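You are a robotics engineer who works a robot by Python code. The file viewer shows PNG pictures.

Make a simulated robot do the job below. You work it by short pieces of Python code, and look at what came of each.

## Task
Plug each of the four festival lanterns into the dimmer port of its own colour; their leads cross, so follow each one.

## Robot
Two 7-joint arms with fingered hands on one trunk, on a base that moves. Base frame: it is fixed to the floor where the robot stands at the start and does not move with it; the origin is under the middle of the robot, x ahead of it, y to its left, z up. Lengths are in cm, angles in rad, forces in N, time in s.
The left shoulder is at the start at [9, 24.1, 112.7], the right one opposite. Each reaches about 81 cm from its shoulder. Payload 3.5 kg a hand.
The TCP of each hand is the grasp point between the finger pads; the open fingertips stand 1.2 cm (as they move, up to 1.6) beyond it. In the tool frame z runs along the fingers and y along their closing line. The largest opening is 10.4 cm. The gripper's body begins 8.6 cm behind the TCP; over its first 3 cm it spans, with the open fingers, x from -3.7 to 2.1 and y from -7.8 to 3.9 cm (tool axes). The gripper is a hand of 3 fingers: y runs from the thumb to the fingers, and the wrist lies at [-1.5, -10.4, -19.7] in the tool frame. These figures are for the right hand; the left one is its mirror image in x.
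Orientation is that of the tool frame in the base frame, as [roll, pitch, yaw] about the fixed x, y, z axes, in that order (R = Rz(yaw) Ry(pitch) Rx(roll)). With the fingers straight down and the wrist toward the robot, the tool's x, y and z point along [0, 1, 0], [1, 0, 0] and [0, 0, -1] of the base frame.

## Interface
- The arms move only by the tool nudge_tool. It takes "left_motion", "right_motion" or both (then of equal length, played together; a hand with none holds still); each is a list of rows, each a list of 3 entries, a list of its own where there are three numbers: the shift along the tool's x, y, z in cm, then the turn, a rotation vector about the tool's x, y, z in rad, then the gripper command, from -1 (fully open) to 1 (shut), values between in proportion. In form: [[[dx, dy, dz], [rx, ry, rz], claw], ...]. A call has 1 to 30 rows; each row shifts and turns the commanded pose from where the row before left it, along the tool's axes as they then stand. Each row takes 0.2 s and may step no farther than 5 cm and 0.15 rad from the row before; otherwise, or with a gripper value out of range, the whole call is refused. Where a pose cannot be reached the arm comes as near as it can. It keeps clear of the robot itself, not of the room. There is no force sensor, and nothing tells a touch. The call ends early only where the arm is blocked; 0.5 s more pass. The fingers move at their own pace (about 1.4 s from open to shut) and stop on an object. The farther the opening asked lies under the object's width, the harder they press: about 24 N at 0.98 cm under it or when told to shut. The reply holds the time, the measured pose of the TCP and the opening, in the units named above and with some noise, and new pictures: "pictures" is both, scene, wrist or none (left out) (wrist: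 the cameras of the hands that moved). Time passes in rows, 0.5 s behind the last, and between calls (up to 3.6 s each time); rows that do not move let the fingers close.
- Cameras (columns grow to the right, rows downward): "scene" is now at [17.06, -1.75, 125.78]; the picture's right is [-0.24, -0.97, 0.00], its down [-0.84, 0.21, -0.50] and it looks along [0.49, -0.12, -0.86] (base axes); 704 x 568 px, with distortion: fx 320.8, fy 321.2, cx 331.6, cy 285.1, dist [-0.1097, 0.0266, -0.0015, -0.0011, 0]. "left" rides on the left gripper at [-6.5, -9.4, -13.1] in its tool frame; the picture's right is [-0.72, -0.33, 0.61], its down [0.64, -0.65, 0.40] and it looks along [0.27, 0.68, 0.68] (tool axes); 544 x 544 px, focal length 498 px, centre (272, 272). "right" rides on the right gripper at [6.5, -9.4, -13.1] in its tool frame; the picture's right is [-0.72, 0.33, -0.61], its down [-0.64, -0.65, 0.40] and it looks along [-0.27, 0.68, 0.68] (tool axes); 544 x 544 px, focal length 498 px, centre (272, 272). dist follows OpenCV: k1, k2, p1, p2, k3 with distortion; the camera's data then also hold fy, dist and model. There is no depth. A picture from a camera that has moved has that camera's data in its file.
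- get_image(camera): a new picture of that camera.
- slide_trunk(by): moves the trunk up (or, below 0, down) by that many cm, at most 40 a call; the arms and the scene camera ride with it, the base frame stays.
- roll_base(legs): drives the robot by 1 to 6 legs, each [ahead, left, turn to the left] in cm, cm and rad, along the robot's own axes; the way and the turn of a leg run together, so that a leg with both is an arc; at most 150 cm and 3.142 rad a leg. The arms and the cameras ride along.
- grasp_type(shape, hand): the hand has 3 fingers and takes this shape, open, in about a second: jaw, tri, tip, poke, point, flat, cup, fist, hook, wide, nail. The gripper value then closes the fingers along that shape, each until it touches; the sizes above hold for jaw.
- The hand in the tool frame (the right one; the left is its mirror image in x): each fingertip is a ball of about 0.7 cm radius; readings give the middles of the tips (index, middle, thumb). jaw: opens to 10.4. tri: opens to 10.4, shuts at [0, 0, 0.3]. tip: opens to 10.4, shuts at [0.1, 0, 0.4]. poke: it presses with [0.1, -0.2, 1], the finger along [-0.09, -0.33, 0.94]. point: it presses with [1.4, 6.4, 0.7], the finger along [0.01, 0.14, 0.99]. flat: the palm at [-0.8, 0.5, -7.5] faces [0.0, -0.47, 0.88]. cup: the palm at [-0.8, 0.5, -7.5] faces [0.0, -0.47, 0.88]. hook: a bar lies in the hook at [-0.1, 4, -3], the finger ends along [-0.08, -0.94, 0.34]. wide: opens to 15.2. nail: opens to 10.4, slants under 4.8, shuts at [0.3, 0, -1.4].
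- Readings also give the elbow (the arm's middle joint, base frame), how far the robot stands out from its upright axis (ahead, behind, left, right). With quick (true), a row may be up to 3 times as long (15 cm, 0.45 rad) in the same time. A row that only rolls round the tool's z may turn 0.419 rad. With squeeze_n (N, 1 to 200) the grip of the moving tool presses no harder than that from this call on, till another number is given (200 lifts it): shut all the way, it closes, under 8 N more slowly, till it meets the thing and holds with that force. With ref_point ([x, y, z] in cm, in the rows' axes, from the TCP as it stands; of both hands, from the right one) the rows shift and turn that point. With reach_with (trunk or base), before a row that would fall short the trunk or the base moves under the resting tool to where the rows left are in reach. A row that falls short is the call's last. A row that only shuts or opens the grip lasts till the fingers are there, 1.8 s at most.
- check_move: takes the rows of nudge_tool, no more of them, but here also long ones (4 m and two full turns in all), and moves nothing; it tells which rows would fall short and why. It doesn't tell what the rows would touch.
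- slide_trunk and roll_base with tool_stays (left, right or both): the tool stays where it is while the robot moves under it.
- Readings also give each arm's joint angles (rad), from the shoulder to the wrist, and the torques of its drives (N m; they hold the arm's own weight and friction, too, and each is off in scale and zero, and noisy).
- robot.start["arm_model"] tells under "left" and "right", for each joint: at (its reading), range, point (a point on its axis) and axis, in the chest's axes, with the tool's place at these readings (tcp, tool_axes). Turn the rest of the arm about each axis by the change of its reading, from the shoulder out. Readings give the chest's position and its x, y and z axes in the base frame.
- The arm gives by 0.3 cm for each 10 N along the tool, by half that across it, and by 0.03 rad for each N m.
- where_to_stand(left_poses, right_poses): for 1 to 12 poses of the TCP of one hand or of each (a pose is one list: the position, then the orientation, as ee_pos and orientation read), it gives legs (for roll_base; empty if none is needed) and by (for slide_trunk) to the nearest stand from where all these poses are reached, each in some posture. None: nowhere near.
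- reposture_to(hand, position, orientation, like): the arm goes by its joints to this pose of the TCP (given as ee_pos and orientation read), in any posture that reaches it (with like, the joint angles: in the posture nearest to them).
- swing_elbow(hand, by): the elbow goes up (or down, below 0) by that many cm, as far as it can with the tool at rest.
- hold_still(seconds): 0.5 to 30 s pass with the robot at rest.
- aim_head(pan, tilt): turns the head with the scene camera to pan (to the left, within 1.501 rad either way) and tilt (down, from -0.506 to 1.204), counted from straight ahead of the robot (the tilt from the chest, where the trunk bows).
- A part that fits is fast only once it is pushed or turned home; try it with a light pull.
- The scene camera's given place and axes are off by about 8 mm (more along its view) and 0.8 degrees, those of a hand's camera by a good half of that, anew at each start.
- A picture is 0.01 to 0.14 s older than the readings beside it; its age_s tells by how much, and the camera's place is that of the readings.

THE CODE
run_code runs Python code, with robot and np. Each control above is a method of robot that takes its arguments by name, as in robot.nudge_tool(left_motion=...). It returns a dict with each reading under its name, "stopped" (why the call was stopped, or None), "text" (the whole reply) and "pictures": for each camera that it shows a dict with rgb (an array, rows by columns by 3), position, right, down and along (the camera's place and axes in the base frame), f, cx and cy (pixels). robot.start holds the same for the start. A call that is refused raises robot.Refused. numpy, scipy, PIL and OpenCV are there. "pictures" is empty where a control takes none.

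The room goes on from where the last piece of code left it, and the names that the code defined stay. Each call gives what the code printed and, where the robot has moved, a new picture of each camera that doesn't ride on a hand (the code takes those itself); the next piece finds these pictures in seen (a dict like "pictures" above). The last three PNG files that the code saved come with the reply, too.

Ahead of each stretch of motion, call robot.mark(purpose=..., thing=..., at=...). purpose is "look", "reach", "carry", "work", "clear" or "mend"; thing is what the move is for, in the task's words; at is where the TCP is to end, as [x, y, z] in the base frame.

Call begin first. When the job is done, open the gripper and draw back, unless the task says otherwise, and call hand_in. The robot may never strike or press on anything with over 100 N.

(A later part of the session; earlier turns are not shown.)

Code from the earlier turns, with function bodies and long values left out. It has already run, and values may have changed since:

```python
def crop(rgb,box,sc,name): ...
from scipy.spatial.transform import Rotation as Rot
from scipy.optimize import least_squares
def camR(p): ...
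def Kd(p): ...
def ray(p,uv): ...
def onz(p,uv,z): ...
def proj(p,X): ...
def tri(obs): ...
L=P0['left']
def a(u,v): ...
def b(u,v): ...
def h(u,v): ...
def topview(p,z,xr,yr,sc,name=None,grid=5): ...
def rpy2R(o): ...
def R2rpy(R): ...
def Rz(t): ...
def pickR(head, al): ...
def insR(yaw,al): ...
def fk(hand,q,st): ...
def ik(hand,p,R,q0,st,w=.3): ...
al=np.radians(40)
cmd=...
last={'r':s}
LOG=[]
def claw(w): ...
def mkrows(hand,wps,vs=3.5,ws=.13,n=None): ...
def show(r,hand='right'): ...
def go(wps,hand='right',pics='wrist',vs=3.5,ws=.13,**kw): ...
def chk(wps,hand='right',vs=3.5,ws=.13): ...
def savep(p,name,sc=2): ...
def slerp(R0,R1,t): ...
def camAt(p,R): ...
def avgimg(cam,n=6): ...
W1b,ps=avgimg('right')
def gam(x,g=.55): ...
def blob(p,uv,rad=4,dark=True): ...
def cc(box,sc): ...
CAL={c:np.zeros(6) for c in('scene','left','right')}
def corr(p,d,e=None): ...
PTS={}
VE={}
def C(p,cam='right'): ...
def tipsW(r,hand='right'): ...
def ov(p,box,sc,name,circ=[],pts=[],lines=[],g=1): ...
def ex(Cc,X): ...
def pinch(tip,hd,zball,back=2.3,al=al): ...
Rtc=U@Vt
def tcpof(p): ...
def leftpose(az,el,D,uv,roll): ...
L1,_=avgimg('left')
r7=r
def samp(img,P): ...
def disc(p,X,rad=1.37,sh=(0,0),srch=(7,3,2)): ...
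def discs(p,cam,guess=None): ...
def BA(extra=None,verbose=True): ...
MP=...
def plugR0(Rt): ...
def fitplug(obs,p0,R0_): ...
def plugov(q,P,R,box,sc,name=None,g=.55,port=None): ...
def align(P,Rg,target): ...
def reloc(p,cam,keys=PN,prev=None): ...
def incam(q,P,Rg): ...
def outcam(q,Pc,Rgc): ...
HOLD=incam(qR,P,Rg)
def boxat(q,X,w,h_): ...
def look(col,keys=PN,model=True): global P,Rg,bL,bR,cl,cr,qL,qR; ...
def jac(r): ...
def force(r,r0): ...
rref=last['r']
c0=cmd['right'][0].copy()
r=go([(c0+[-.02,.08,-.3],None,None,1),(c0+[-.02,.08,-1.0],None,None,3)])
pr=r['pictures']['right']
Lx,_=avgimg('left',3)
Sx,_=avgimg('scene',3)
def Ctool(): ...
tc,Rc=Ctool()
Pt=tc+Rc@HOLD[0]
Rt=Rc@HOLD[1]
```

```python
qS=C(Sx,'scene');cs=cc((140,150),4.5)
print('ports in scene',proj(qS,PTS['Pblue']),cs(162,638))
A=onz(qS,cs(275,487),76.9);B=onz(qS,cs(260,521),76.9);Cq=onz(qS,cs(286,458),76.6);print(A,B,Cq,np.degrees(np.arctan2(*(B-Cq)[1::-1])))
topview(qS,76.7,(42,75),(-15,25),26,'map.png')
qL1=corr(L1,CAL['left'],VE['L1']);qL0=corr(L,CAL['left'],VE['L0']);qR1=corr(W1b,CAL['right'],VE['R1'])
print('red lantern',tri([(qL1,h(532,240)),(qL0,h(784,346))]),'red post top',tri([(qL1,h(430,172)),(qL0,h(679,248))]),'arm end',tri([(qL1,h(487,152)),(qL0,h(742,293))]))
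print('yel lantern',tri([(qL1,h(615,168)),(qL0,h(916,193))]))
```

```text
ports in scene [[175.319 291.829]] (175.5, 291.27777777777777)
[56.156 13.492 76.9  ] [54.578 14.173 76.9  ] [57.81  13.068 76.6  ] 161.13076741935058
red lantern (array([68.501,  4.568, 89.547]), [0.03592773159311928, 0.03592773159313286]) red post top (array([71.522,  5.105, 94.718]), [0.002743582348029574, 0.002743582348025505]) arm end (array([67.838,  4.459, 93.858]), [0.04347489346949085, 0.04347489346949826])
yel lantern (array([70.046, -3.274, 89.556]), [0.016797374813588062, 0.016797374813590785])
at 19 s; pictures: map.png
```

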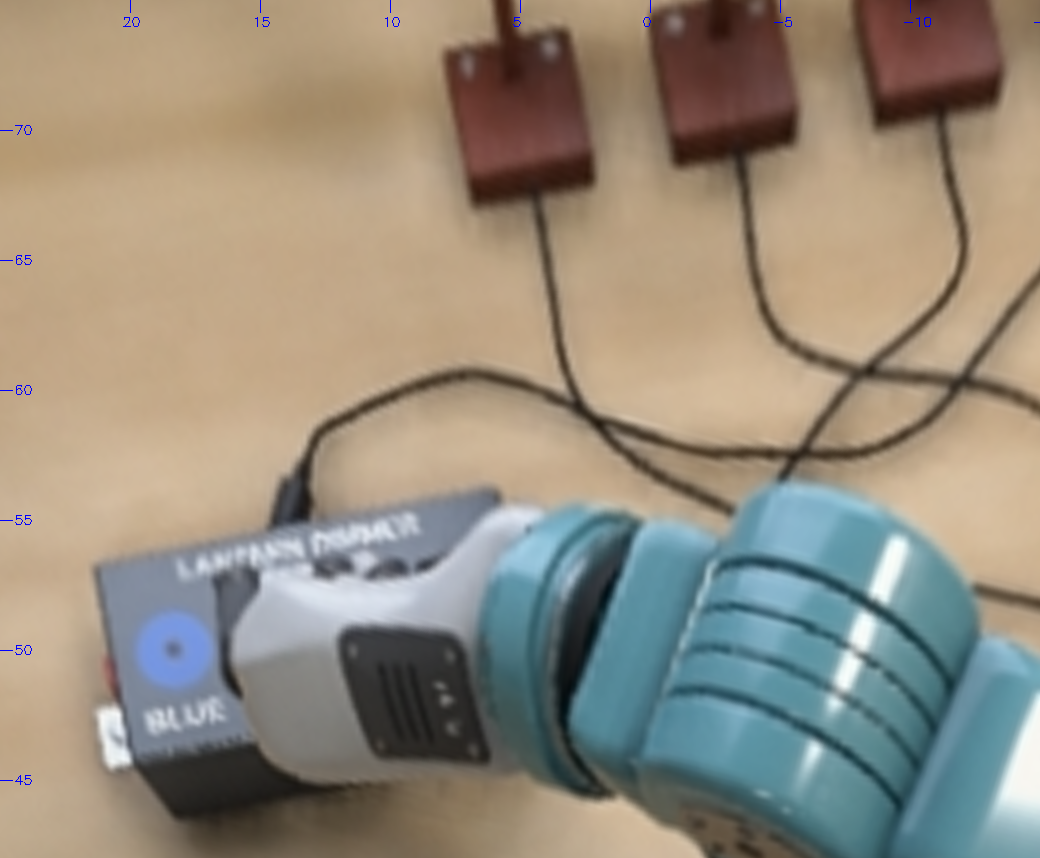

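```python
ZT=76.17
pm,Rm2=pinch([53.0,14.65],np.radians(161),81.5,al=np.radians(5))
robot.mark(purpose='mend',thing="white lantern's plug",at=[55.2,13.9,77.2])
c0=cmd['right'][0].copy();R0=cmd['right'][1]
wp=[(c0+[1,.5,2],slerp(R0,Rm2,.15),claw(1.2),2),([53.5,13,84],slerp(R0,Rm2,.7),claw(2.0)),(pm,Rm2,None,3)]
chk(wp+[(pm-[0,0,4.7],None,None)])
r=go(wp,squeeze_n=10)
W8,_=avgimg('right');savep(W8,'right.png')
```

```text
12 every row is in reach
right fingertips at the last pose, as now bent (base frame): [[55.0, 14.2, 76.7], [56.2, 13.0, 81.8], [55.0, 13.2, 76.8]]
t 21.9 stopped None pos [55.27 13.92 81.7 ] err [ 0.066  0.029 -0.149] rot err [-0.002  0.003 -0.002]
 w 2.0 tips [[0.03, 1.66, 0.45], [-0.88, -0.33, -4.68], [0.0, -1.75, 0.27]] elbow [35.28, -17.32, 99.49] chest [7.12, 0.1, 113.13]
 q [1.257, -0.152, -1.009, 0.929, 1.096, -1.131, -0.384] tau [13.64, -2.91, 3.61, 4.12, 0.25, 0.59, 0.25]
at 22 s; pictures: scene, right.png
```

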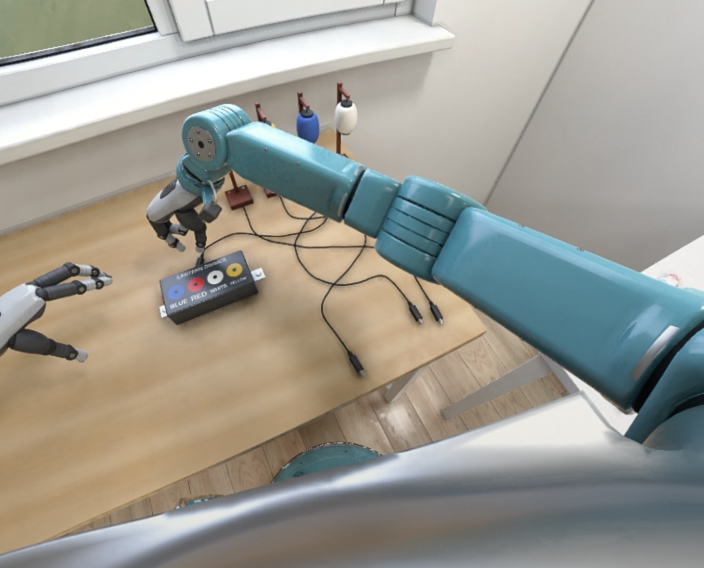

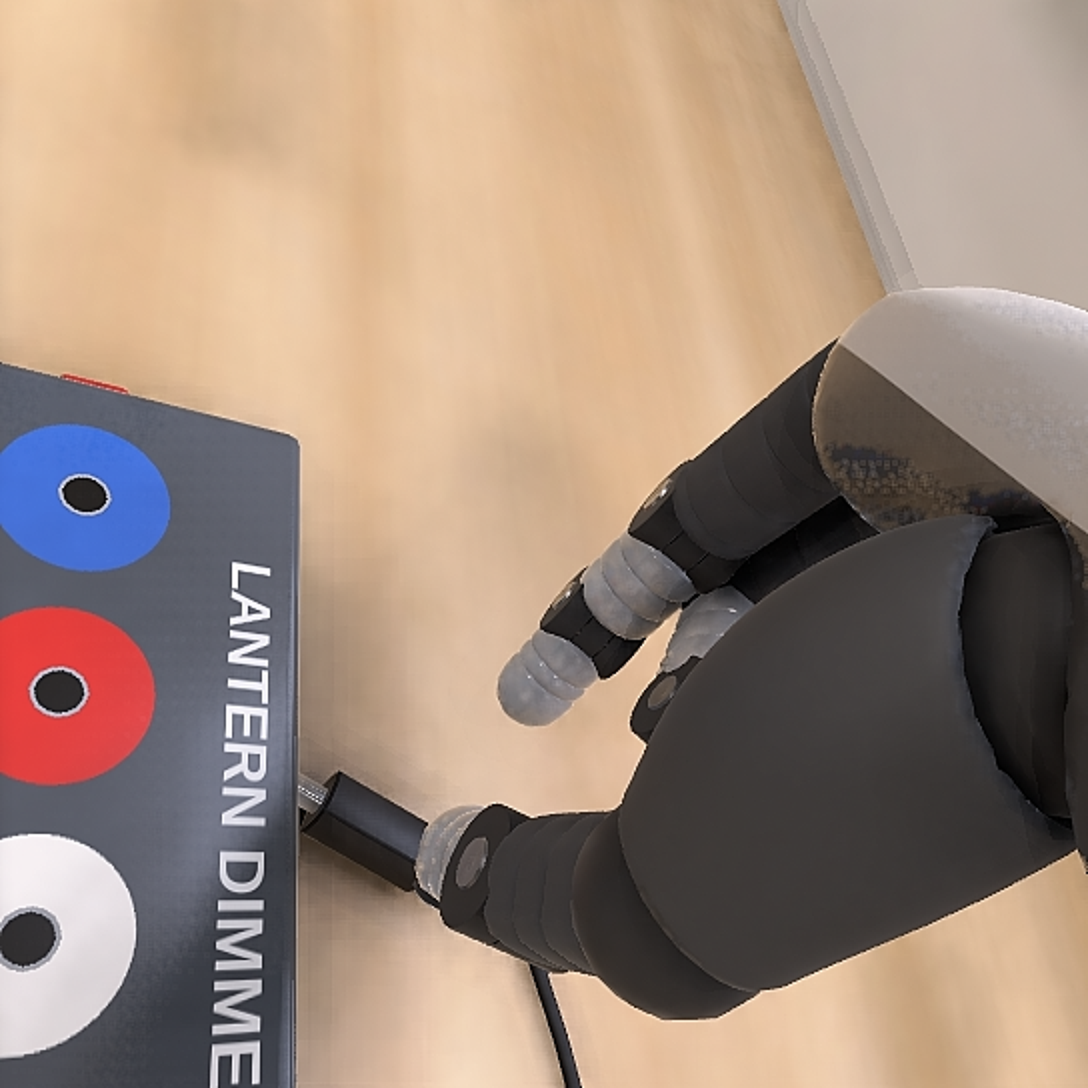

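```python
q8=reloc(W8,'right',('blue','red'))
ov(q8,(140,370,240,460),10,'a.png',g=.55);
```

```text
right reloc [-0.009  0.088 -0.033] {'blue': np.float64(0.87), 'red': np.float64(0.77)} [ 0. -0. -0.  0.]
at 22 s; pictures: a.png
```

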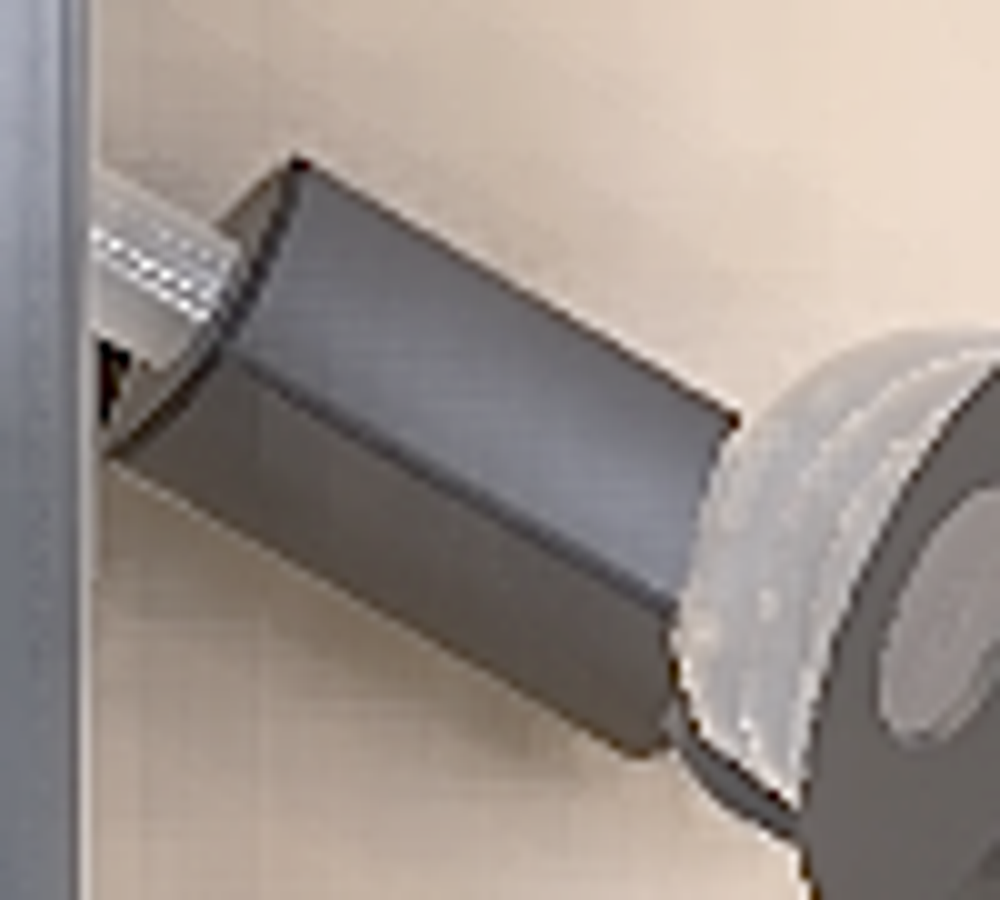

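```python
def flatR(hd):
    z=np.array([np.cos(hd),np.sin(hd),0]);x=np.array([0,0,1.]);return np.array([x,np.cross(z,x),z]).T
def fitflat(obs,p0,hd0,freez=False):
    def f(x):
        R=flatR(x[2]);Pp=np.array([x[0],x[1],x[3]])
        return np.r_[np.concatenate([((proj(q,[Pp+R@MP[k] for k in ob])-np.array(list(ob.values())))).ravel() for q,ob in obs]),(x[3]-ZT-.5)/(1 if freez else .02)]
    r=least_squares(f,[p0[0],p0[1],hd0,ZT+.5]);x=r.x;print('res',r.fun.round(1),'P',x[[0,1,3]],'hd',np.degrees(x[2]));return np.array([x[0],x[1],x[3]]),x[2]
c_=cc((140,370),10)
Pw,hw=fitflat([(q8,{'FL':c_(298,160),'FR':c_(222,352),'FRb':c_(105,457),'RL':c_(741,418),'RRb':c_(635,760)})],[54,14.3],np.radians(161))
def gripat(Pf,hd,zball,back=1.3,al_=None):
    R=pickR(hd,al if al_ is None else al_);c=np.array([Pf[0]-back*np.cos(hd),Pf[1]-back*np.sin(hd),zball])
    return c-R@np.array([0,-.05,.36]),R
pg,Rg_=gripat(Pw,hw,ZT+.7,al_=np.radians(5));print(pg)
def tipsFK(r):
    p,R,_=fk('right',r['right_joint angles'],r);return (p+np.array(r['right_fingertips'])@R.T)[[0,2]]
r=go([(pg+[0,0,1.5],Rg_,None,2),(pg+[0,0,.3],None,None,2)]);rref=r;print(tipsFK(r))
r=go([(pg,None,None,1)]);print(tipsFK(r),force(r,rref))
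W9,_=avgimg('right',3);plugov(C(W9),Pw,flatR(hw),(130,270,370,510),4.5,'a.png',g=.7);
```

```text
res [-1.4 -0.2 -3.6  2.  -1.1 -2.1  7.3  3.6 -0.6 -3.8 -0.3] P [53.694 14.309 76.663] hd 165.69496499708129
[54.996 14.028 77.229]
t 23.0 stopped None pos [55.03 14.02 77.42] err [ 0.034 -0.008 -0.109] rot err [-0.003  0.004 -0.004]
 w 2.0 tips [[0.03, 1.66, 0.45], [-0.88, -0.33, -4.68], [0.0, -1.75, 0.27]] elbow [35.22, -16.04, 100.45] chest [6.98, 0.01, 112.83]
 q [1.293, -0.18, -1.183, 0.74, 1.332, -0.997, -0.576] tau [14.06, -2.65, 3.85, 3.69, 0.31, 0.51, 0.22]
[[55.22  15.693 76.78 ]
 [54.408 12.381 76.967]]
t 23.5 stopped None pos [55.07 14.04 77.23] err [0.074 0.012 0.001] rot err [-0.001  0.003 -0.004]
 w 2.01 tips [[0.0, 1.53, 0.32], [-0.88, -0.33, -4.68], [0.0, -1.75, 0.27]] elbow [35.48, -16.06, 100.27] chest [7.11, -0.03, 113.04]
 q [1.302, -0.18, -1.216, 0.728, 1.365, -0.977, -0.583] tau [13.54, -2.04, 3.03, 2.78, 0.42, 0.32, 0.17]
[[55.443 15.533 76.871]
 [54.625 12.357 76.928]] [-0.186  0.676  1.751]
at 24 s; pictures: scene, a.png
```

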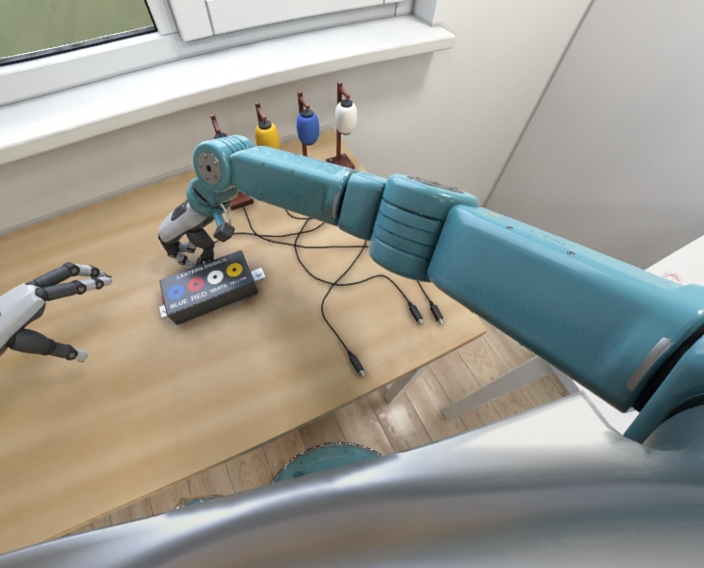

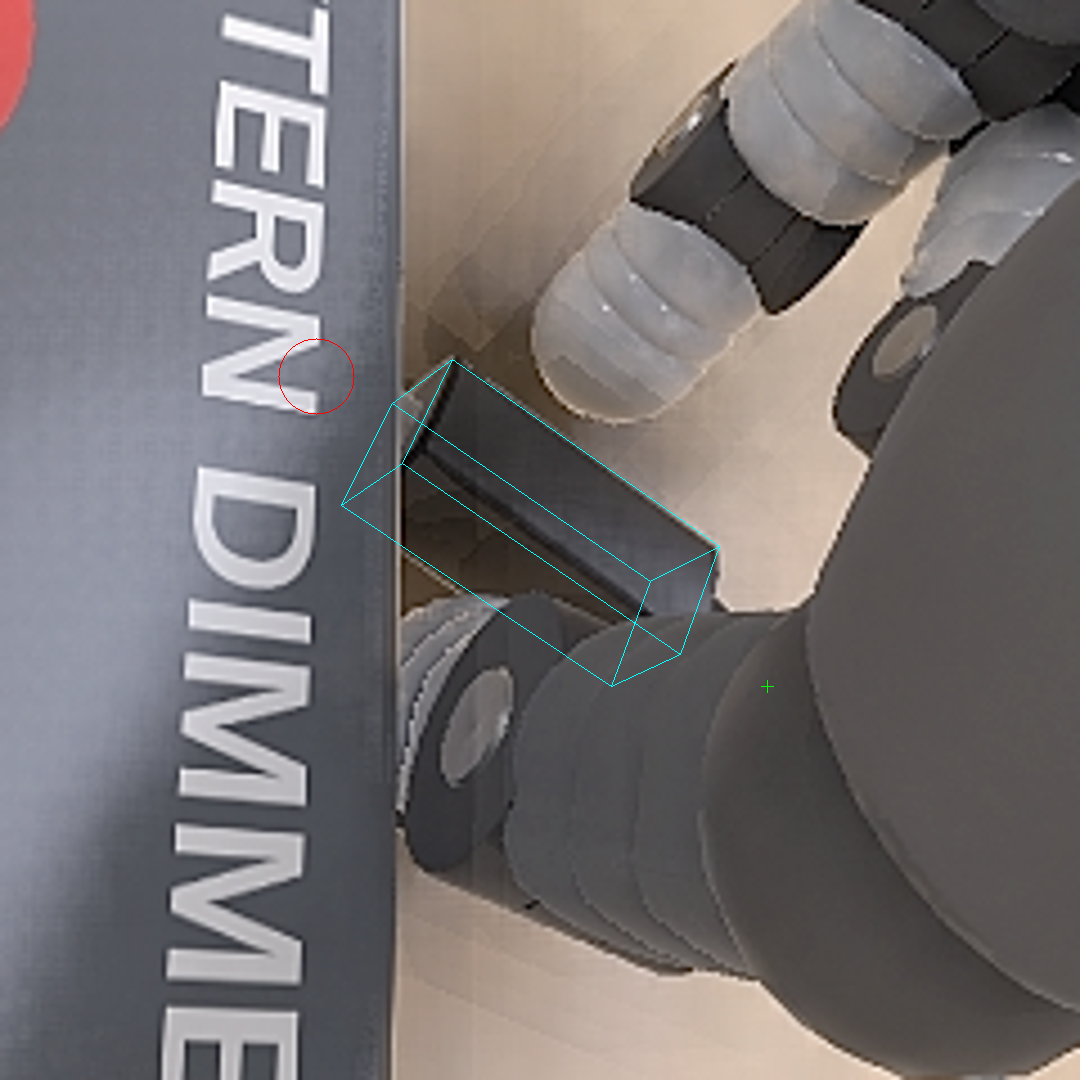

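```python
r=go([(cmd['right'][0]+[0,-.05,-.12],None,None,1),(None,None,1.,1),(None,None,1.,2)],squeeze_n=10);print(tipsFK(r),force(r,rref))
W10,_=avgimg('right',3)
r=go([(cmd['right'][0]+[.4,-.1,1.2],None,None,2)]);print(tipsFK(r),force(r,rref))
W11,_=avgimg('right',3)
ov(W10,(190,320,320,450),8,'a.png',g=.55);ov(W11,(190,320,320,450),8,'b.png',g=.55);
```

```text
t 25.2 stopped None pos [54.86 13.96 77.24] err [-0.136 -0.018  0.131] rot err [ 0.003  0.001 -0.004]
 w 0.74 tips [[0.13, 0.98, 0.47], [-0.87, -0.41, -5.24], [-0.06, -1.05, 0.23]] elbow [35.73, -16.04, 100.6] chest [6.98, 0.02, 113.1]
 q [1.311, -0.171, -1.253, 0.737, 1.4, -0.958, -0.576] tau [12.84, -1.23, 2.5, 2.22, -0.02, 0.0, 0.15]
[[54.956 15.12  76.738]
 [54.65  13.102 76.957]] [-0.207  1.727  3.309]
t 26.1 stopped None pos [55.26 13.77 78.26] err [-0.136 -0.108 -0.049] rot err [-0.002  0.003 -0.004]
 w 0.66 tips [[0.13, 0.98, 0.47], [-0.73, -0.3, -5.75], [-0.06, -1.05, 0.23]] elbow [36.39, -16.27, 101.44] chest [7.02, 0.01, 113.05]
 q [1.351, -0.159, -1.293, 0.749, 1.449, -0.96, -0.559] tau [14.86, -2.65, 4.11, 2.73, 0.41, 0.36, 0.19]
[[55.387 14.9   77.849]
 [55.08  12.883 78.074]] [-1.039  0.22  -0.572]
at 26 s; pictures: scene, a.png, b.png
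```

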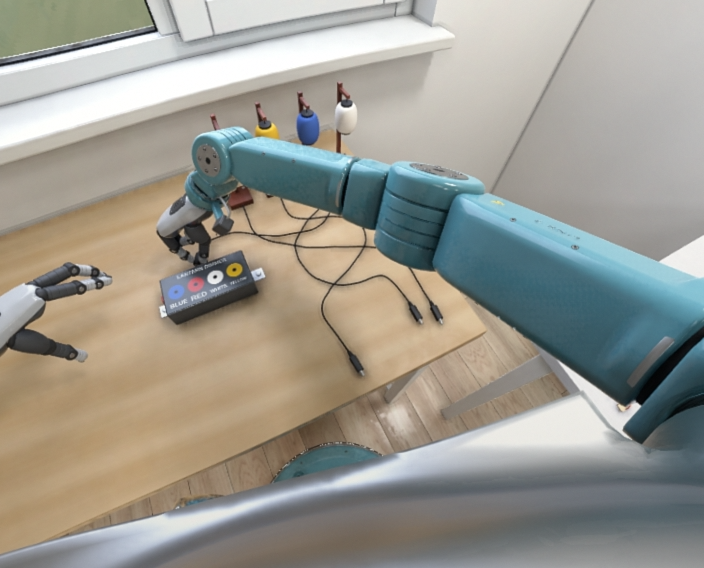

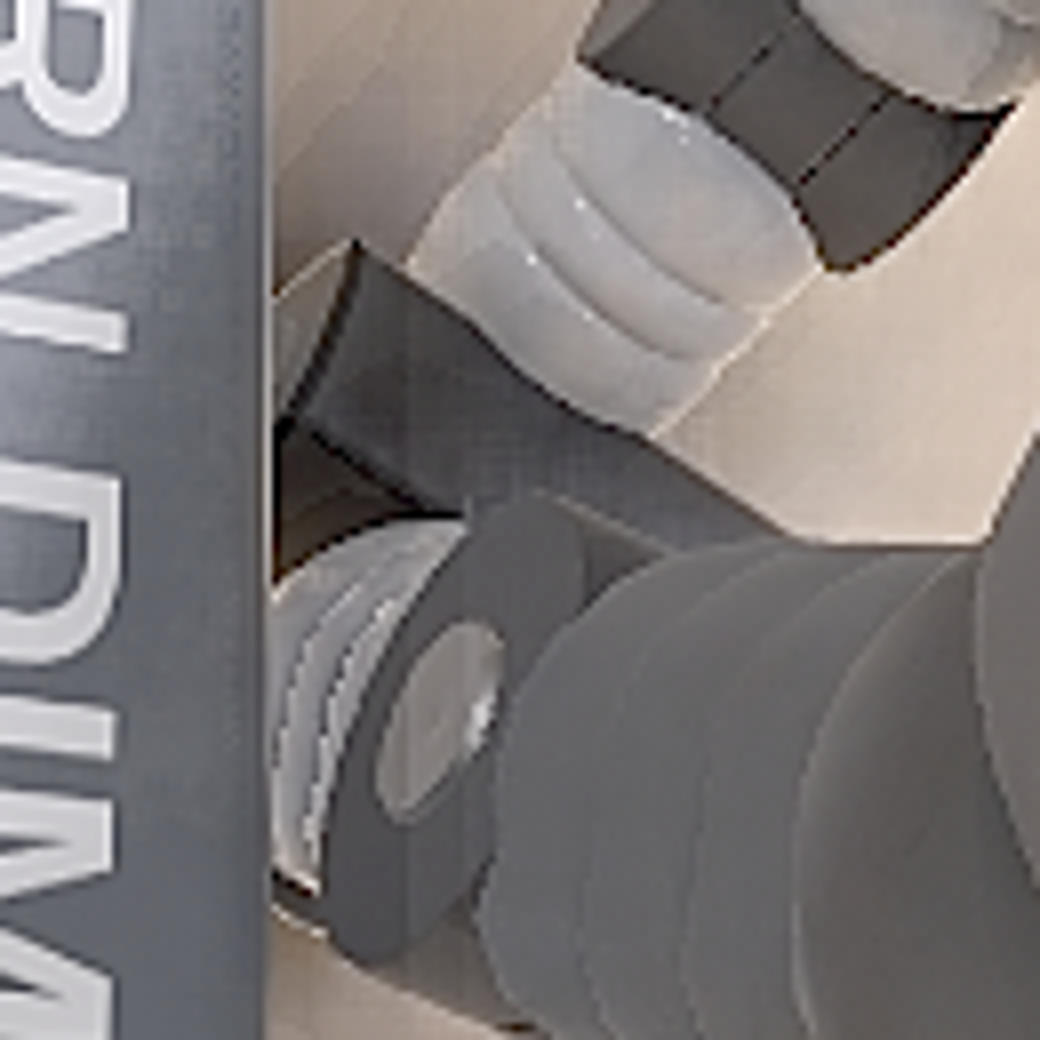

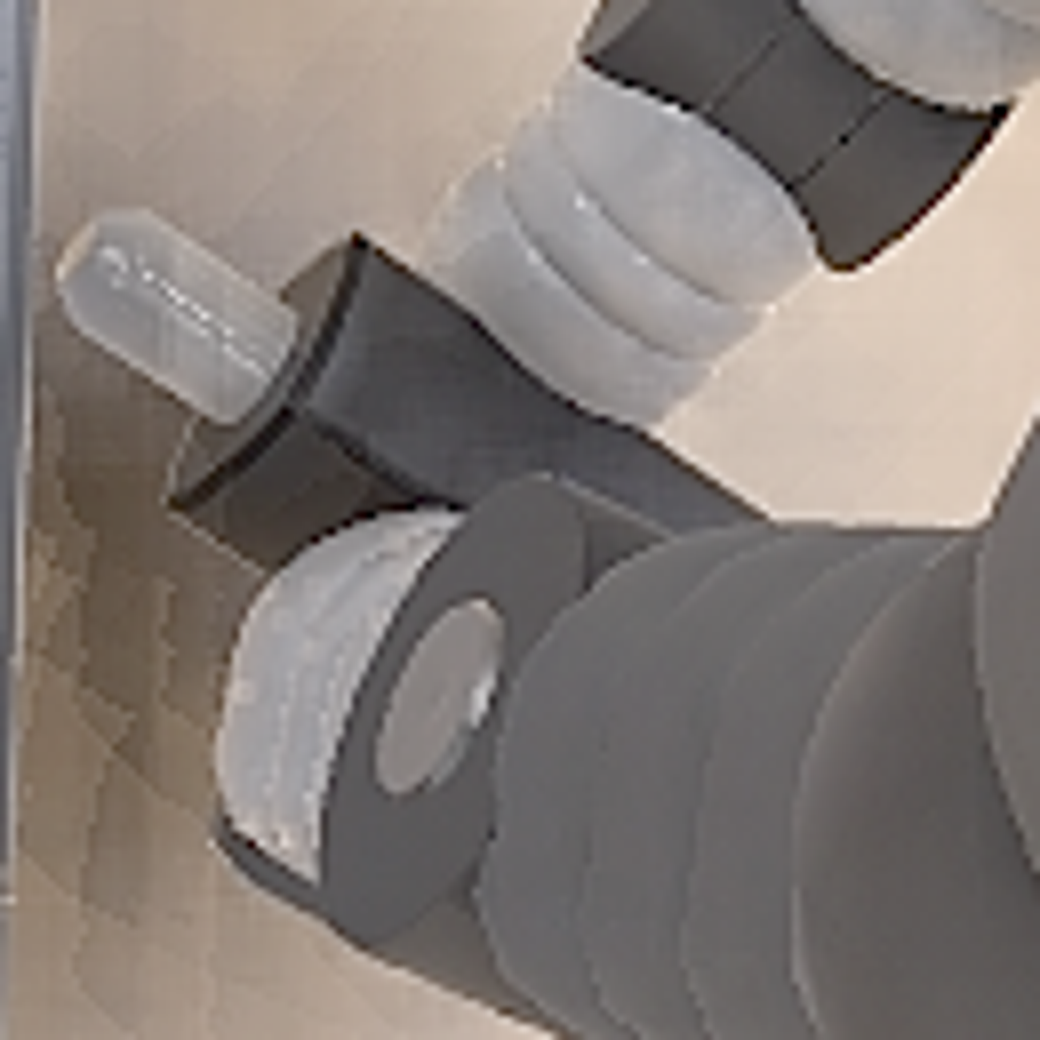

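```python
hd2=np.radians(101);ctr=np.array([58.3,12.6])
Pf=np.r_[ctr+1.3*np.array([np.cos(hd2),np.sin(hd2)]),0]
pl,Rl=gripat(Pf,hd2,ZT+.72,al_=np.radians(5))
al=np.radians(45)
pg,Rg_=gripat(Pf,hd2,ZT+.72)
robot.mark(purpose='mend',thing="white lantern's plug",at=pl.tolist())
wp=[(pl+[0,0,1],Rl,None),(pl,None,None,2)]
chk(wp+[(pg,Rg_,None)])
r=go(wp);print(tipsFK(r))
W12,_=avgimg('right',3);savep(W12,'right.png')
Lx,_=avgimg('left',3);savep(Lx,'left.png')
```

```text
17 every row is in reach
right fingertips at the last pose, as now bent (base frame): [[59.2, 12.9, 76.9], [58.9, 7.7, 80.6], [57.2, 12.3, 76.9]]
t 28.6 stopped None pos [58.27 12.49 77.19] err [-0.085 -0.089 -0.059] rot err [0.006 0.001 0.002]
 w 0.52 tips [[0.13, 0.98, 0.47], [-0.75, -0.26, -5.89], [0.14, -1.06, 0.34]] elbow [36.14, -17.23, 101.46] chest [7.0, 0.02, 113.1]
 q [1.377, -0.126, -1.559, 1.058, 0.632, -1.065, 1.23] tau [14.07, -1.94, 4.62, 2.2, -0.36, 0.33, 0.2]
[[59.138 12.95  76.782]
 [57.137 12.553 76.912]]
at 29 s; pictures: scene, right.png, left.png
```

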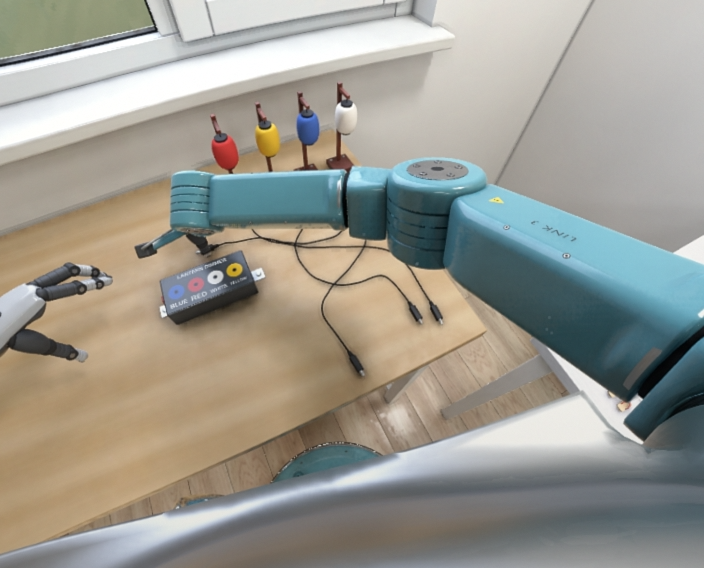

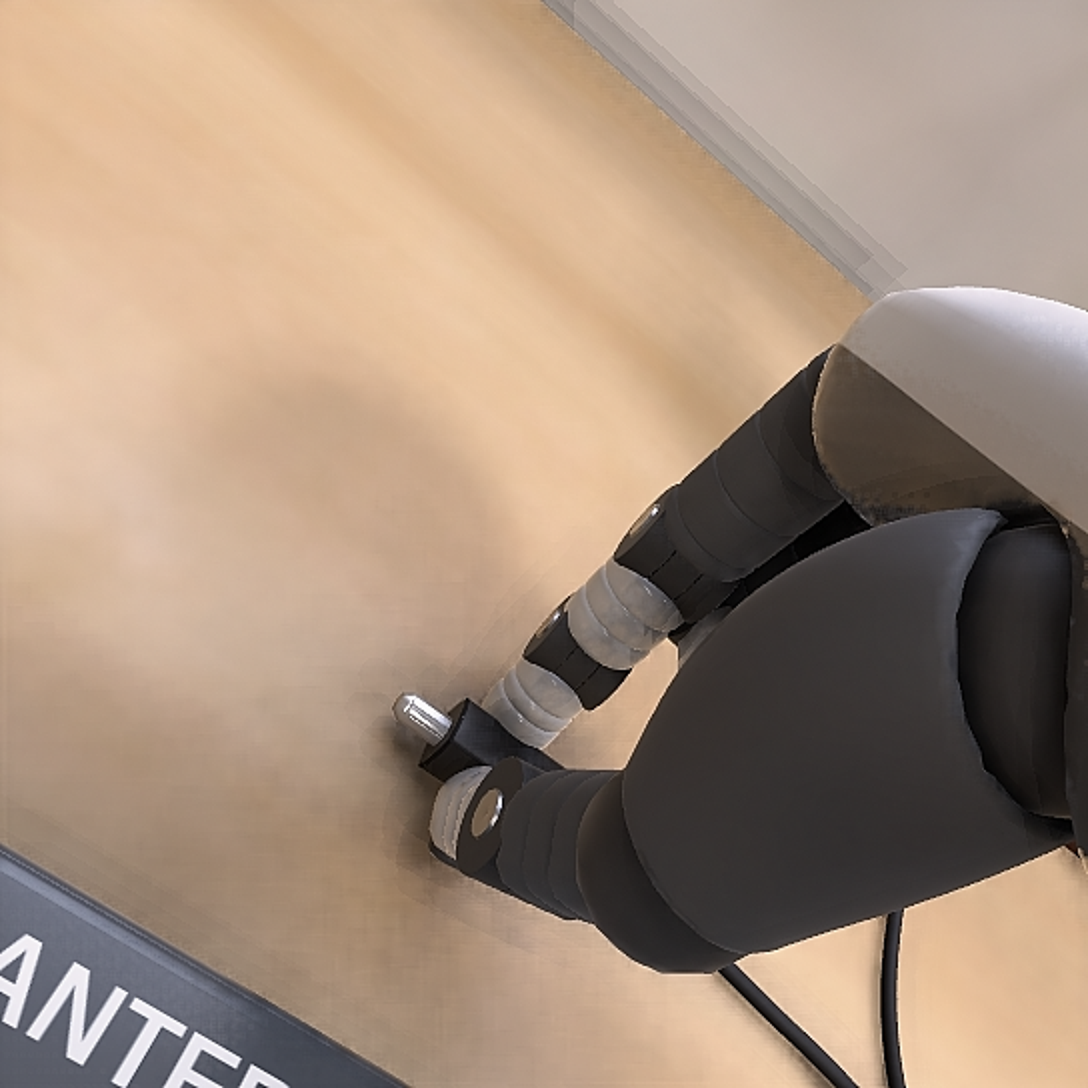

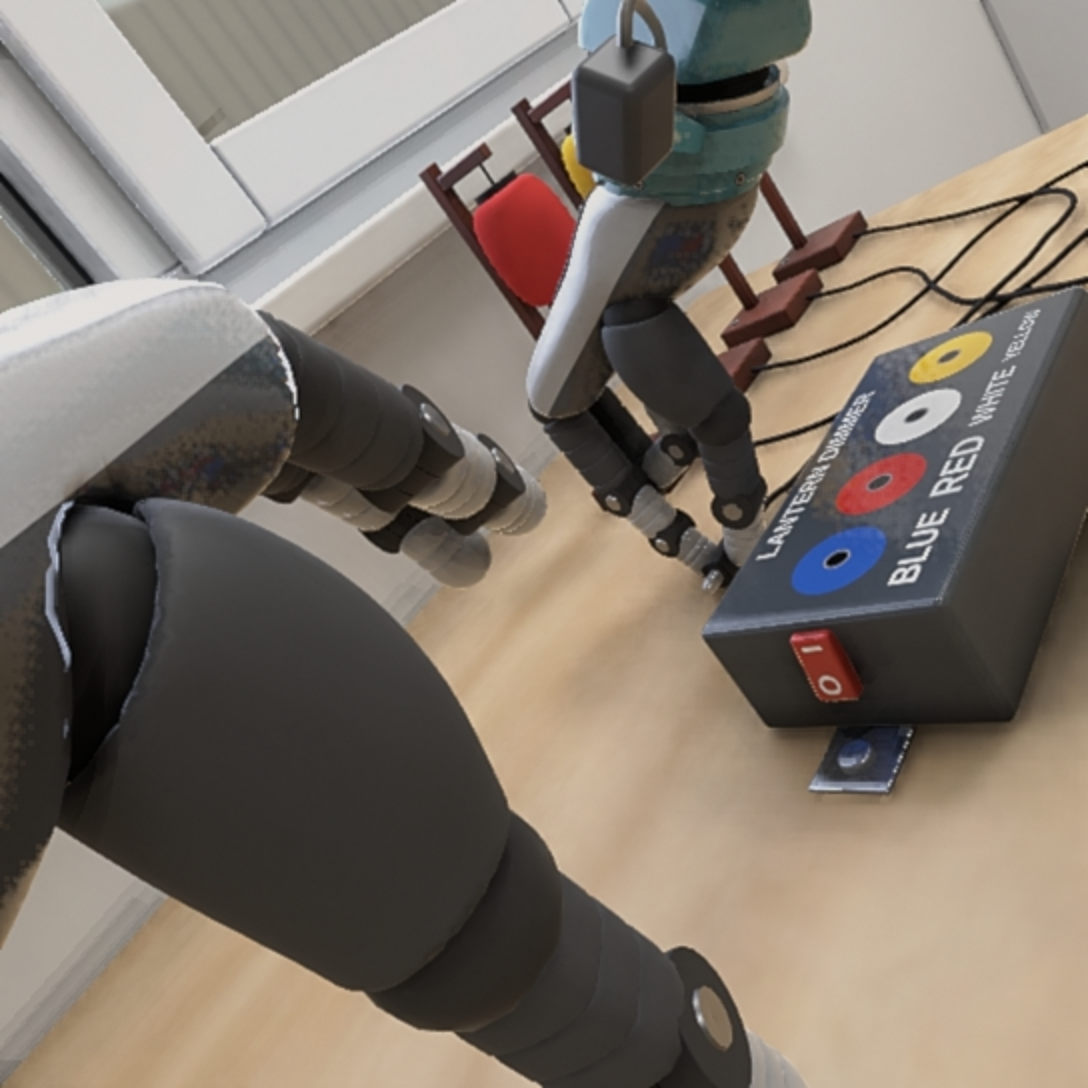

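```python
r=go([(None,None,claw(1.9),2),(pl+[0,0,.35],slerp(Rl,Rg_,.2),None,1),(pg+[0,0,.45],Rg_,None,5)]);print(tipsFK(r));rref=r
W13,_=avgimg('right',3);plugov(C(W13),np.r_[Pf[:2],ZT+.5],flatR(hd2),(150,290,350,490),5.5,'a.png',g=.6);
Lx,_=avgimg('left',3);savep(Lx,'left.png')
```

```text
t 31.2 stopped None pos [58.27 12.25 77.42] err [-0.128 -0.11  -0.175] rot err [0.003 0.002 0.005]
 w 1.99 tips [[0.02, 1.74, 0.44], [-0.91, -0.21, -4.74], [-0.02, -1.78, 0.34]] elbow [34.58, -26.22, 96.31] chest [7.01, 0.01, 113.11]
 q [1.175, 0.162, -1.389, 1.173, 0.906, -0.443, 1.15] tau [14.11, -1.26, 4.73, 2.89, 0.06, 0.89, 0.14]
[[59.988 13.031 77.271]
 [56.555 12.25  77.318]]
at 31 s; pictures: scene, a.png, left.png
```

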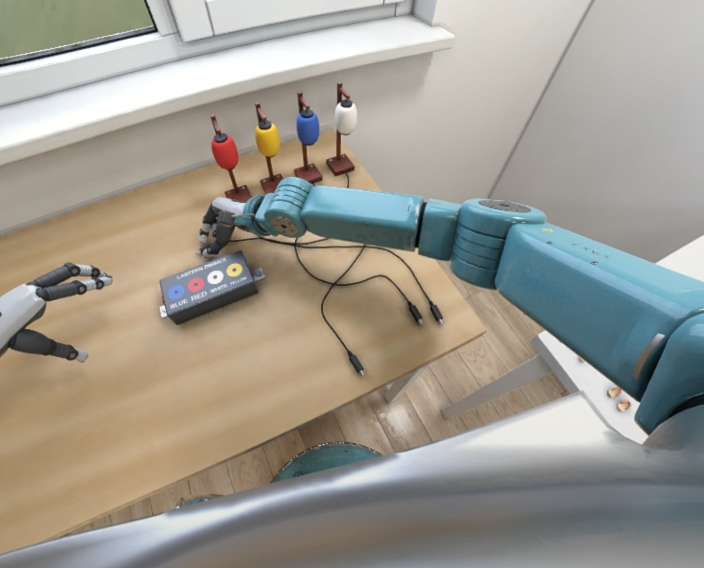

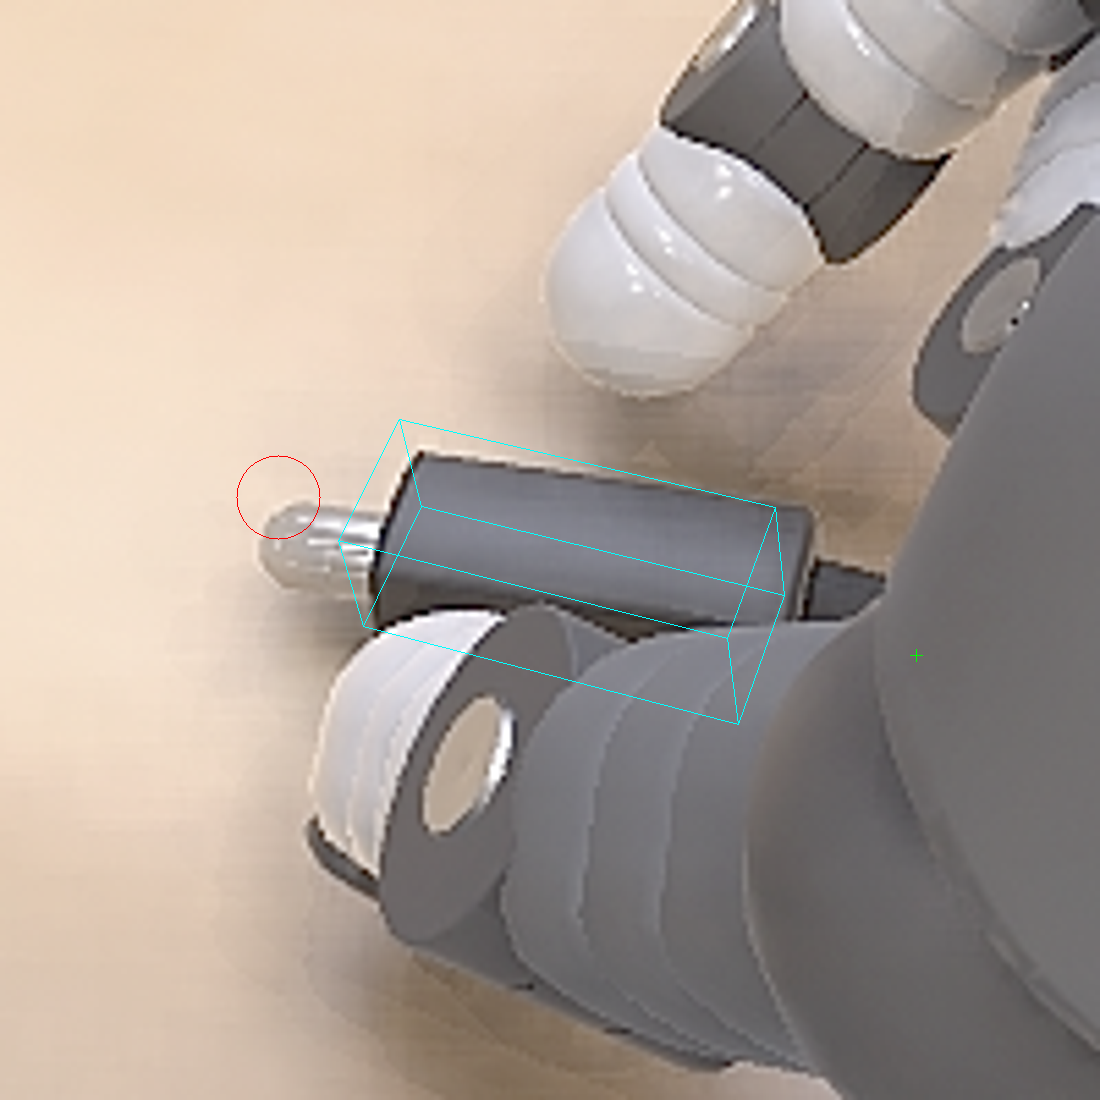

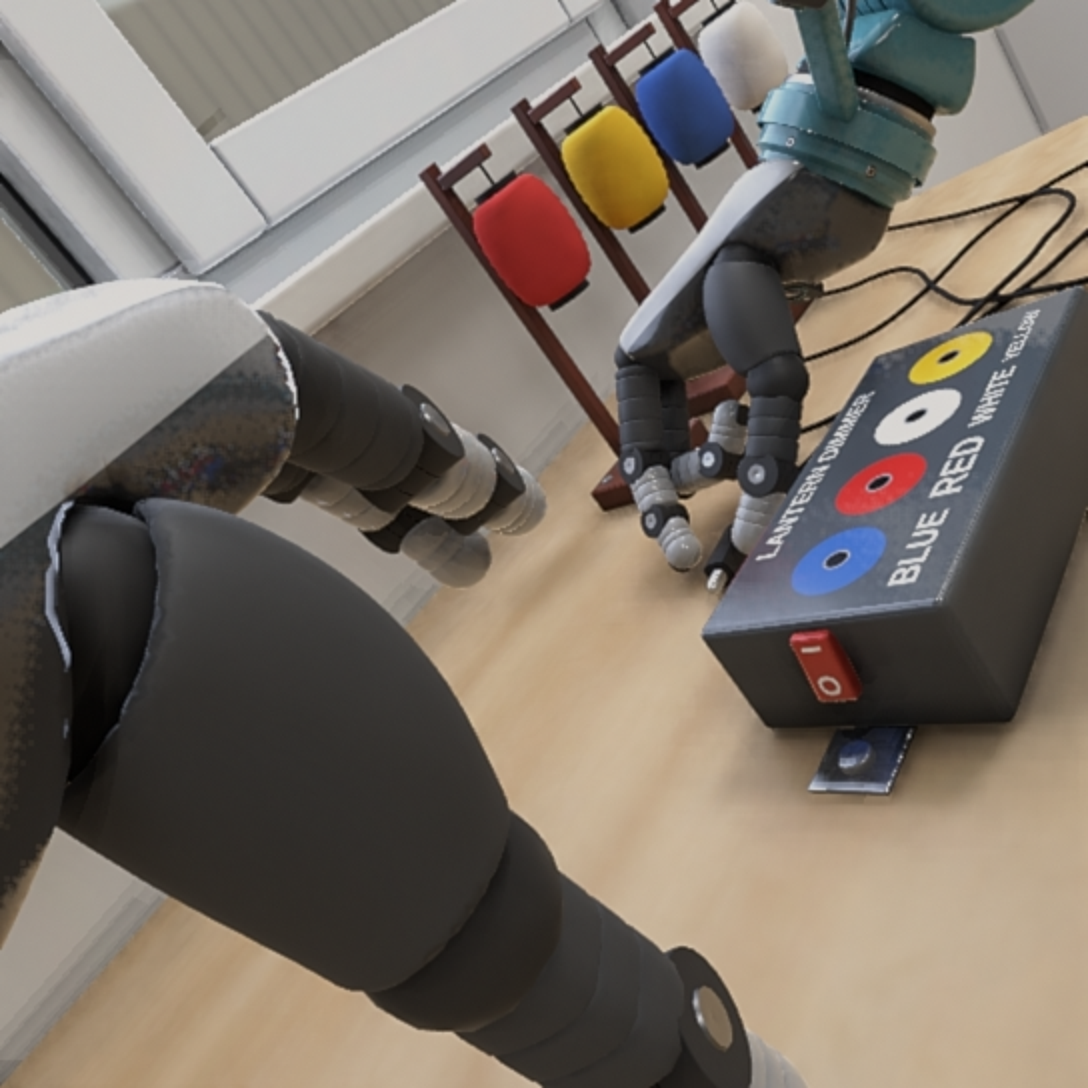

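```python
def fuse(p,r):
    t,R=tcpof(p);rr=dict(r);rr['chest position']=[7.05,.05,113.1]
    tf=(t+np.array(r['right_ee_pos'])+fk('right',r['right_joint angles'],rr)[0]+cmd['right'][0])/4
    q=dict(p);q['position']=np.array(p['position'])+tf-t;return C(q)
c_=cc((150,290),5.5)
Pw,hw=fitflat([(fuse(W13,last['r']),{'tip':c_(259,544),'ball':c_(301,547),'FL':c_(420,452),'FR':c_(372,572),'RL':c_(812,508)})],Pf,hd2)
pg,Rg_=gripat(Pw,hw,ZT+.56,back=1.25);print(pg)
r=go([(pg,Rg_,None,3)]);print(tipsFK(r),force(r,rref))
r=go([(None,None,1.,1),(None,None,1.,2)],squeeze_n=10);print(tipsFK(r),force(r,rref))
W14,_=avgimg('right',3)
robot.mark(purpose='carry',thing="white lantern's plug",at=[49,10.3,83.5])
r=go([(cmd['right'][0]+[0,0,1.5],None,None,2)]);print(tipsFK(r),force(r,rref))
W15,_=avgimg('right',3)
ov(W14,(170,320,310,440),8,'a.png',g=.55);ov(W15,(170,320,310,440),8,'b.png',g=.55);
Lx,_=avgimg('left',3);ov(Lx,(300,200,420,320),8,'c.png',g=.55);
```

```text
res [-0.3 -1.1 -0.5 -0.6 -0.2  0.1  0.4  1.7  0.5 -0.3 -0.1] P [57.857 13.532 76.668] hd 107.33027663281248
[58.353 12.111 76.985]
t 32.3 stopped None pos [58.36 11.98 77.12] err [ 0.007 -0.131  0.135] rot err [ 0.004 -0.001 -0.002]
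 w 1.95 tips [[0.02, 1.74, 0.44], [-0.91, -0.21, -4.74], [0.11, -1.71, 0.28]] elbow [35.48, -25.89, 98.01] chest [6.98, 0.03, 113.11]
 q [1.253, 0.152, -1.506, 1.072, 1.356, -0.356, 0.761] tau [12.4, -0.15, 3.26, 1.06, -0.16, -0.06, 0.03]
[[59.855 12.952 76.824]
 [56.575 11.879 76.997]] [-2.825 -1.141  5.745]
t 33.4 stopped None pos [58.4  12.06 77.14] err [ 0.047 -0.051  0.155] rot err [0.002 0.003 0.   ]
 w 0.37 tips [[0.03, 0.92, 0.4], [-0.91, -0.3, -4.97], [0.14, -1.14, 0.35]] elbow [35.27, -25.75, 97.97] chest [6.98, 0.02, 113.1]
 q [1.255, 0.154, -1.506, 1.072, 1.358, -0.36, 0.761] tau [12.22, -0.94, 3.72, 1.5, -0.16, 0.33, 0.04]
[[59.152 12.535 76.848]
 [57.172 11.966 76.965]] [-3.194 -2.78   5.797]
t 34.3 stopped None pos [58.31 12.23 78.39] err [-0.043  0.119 -0.095] rot err [ 0.     0.001 -0.002]
 w 0.32 tips [[0.11, 0.92, 0.48], [-0.95, -0.34, -5.66], [0.07, -1.19, 0.29]] elbow [35.79, -26.07, 98.96] chest [7.02, 0.02, 113.09]
 q [1.292, 0.171, -1.532, 1.119, 1.316, -0.367, 0.85] tau [14.03, -0.49, 5.41, 2.45, 0.01, 0.73, 0.2]
[[59.094 12.71  78.167]
 [57.127 11.931 78.276]] [-0.418  1.095 -0.307]
at 34 s; pictures: scene, a.png, b.png, c.png
```

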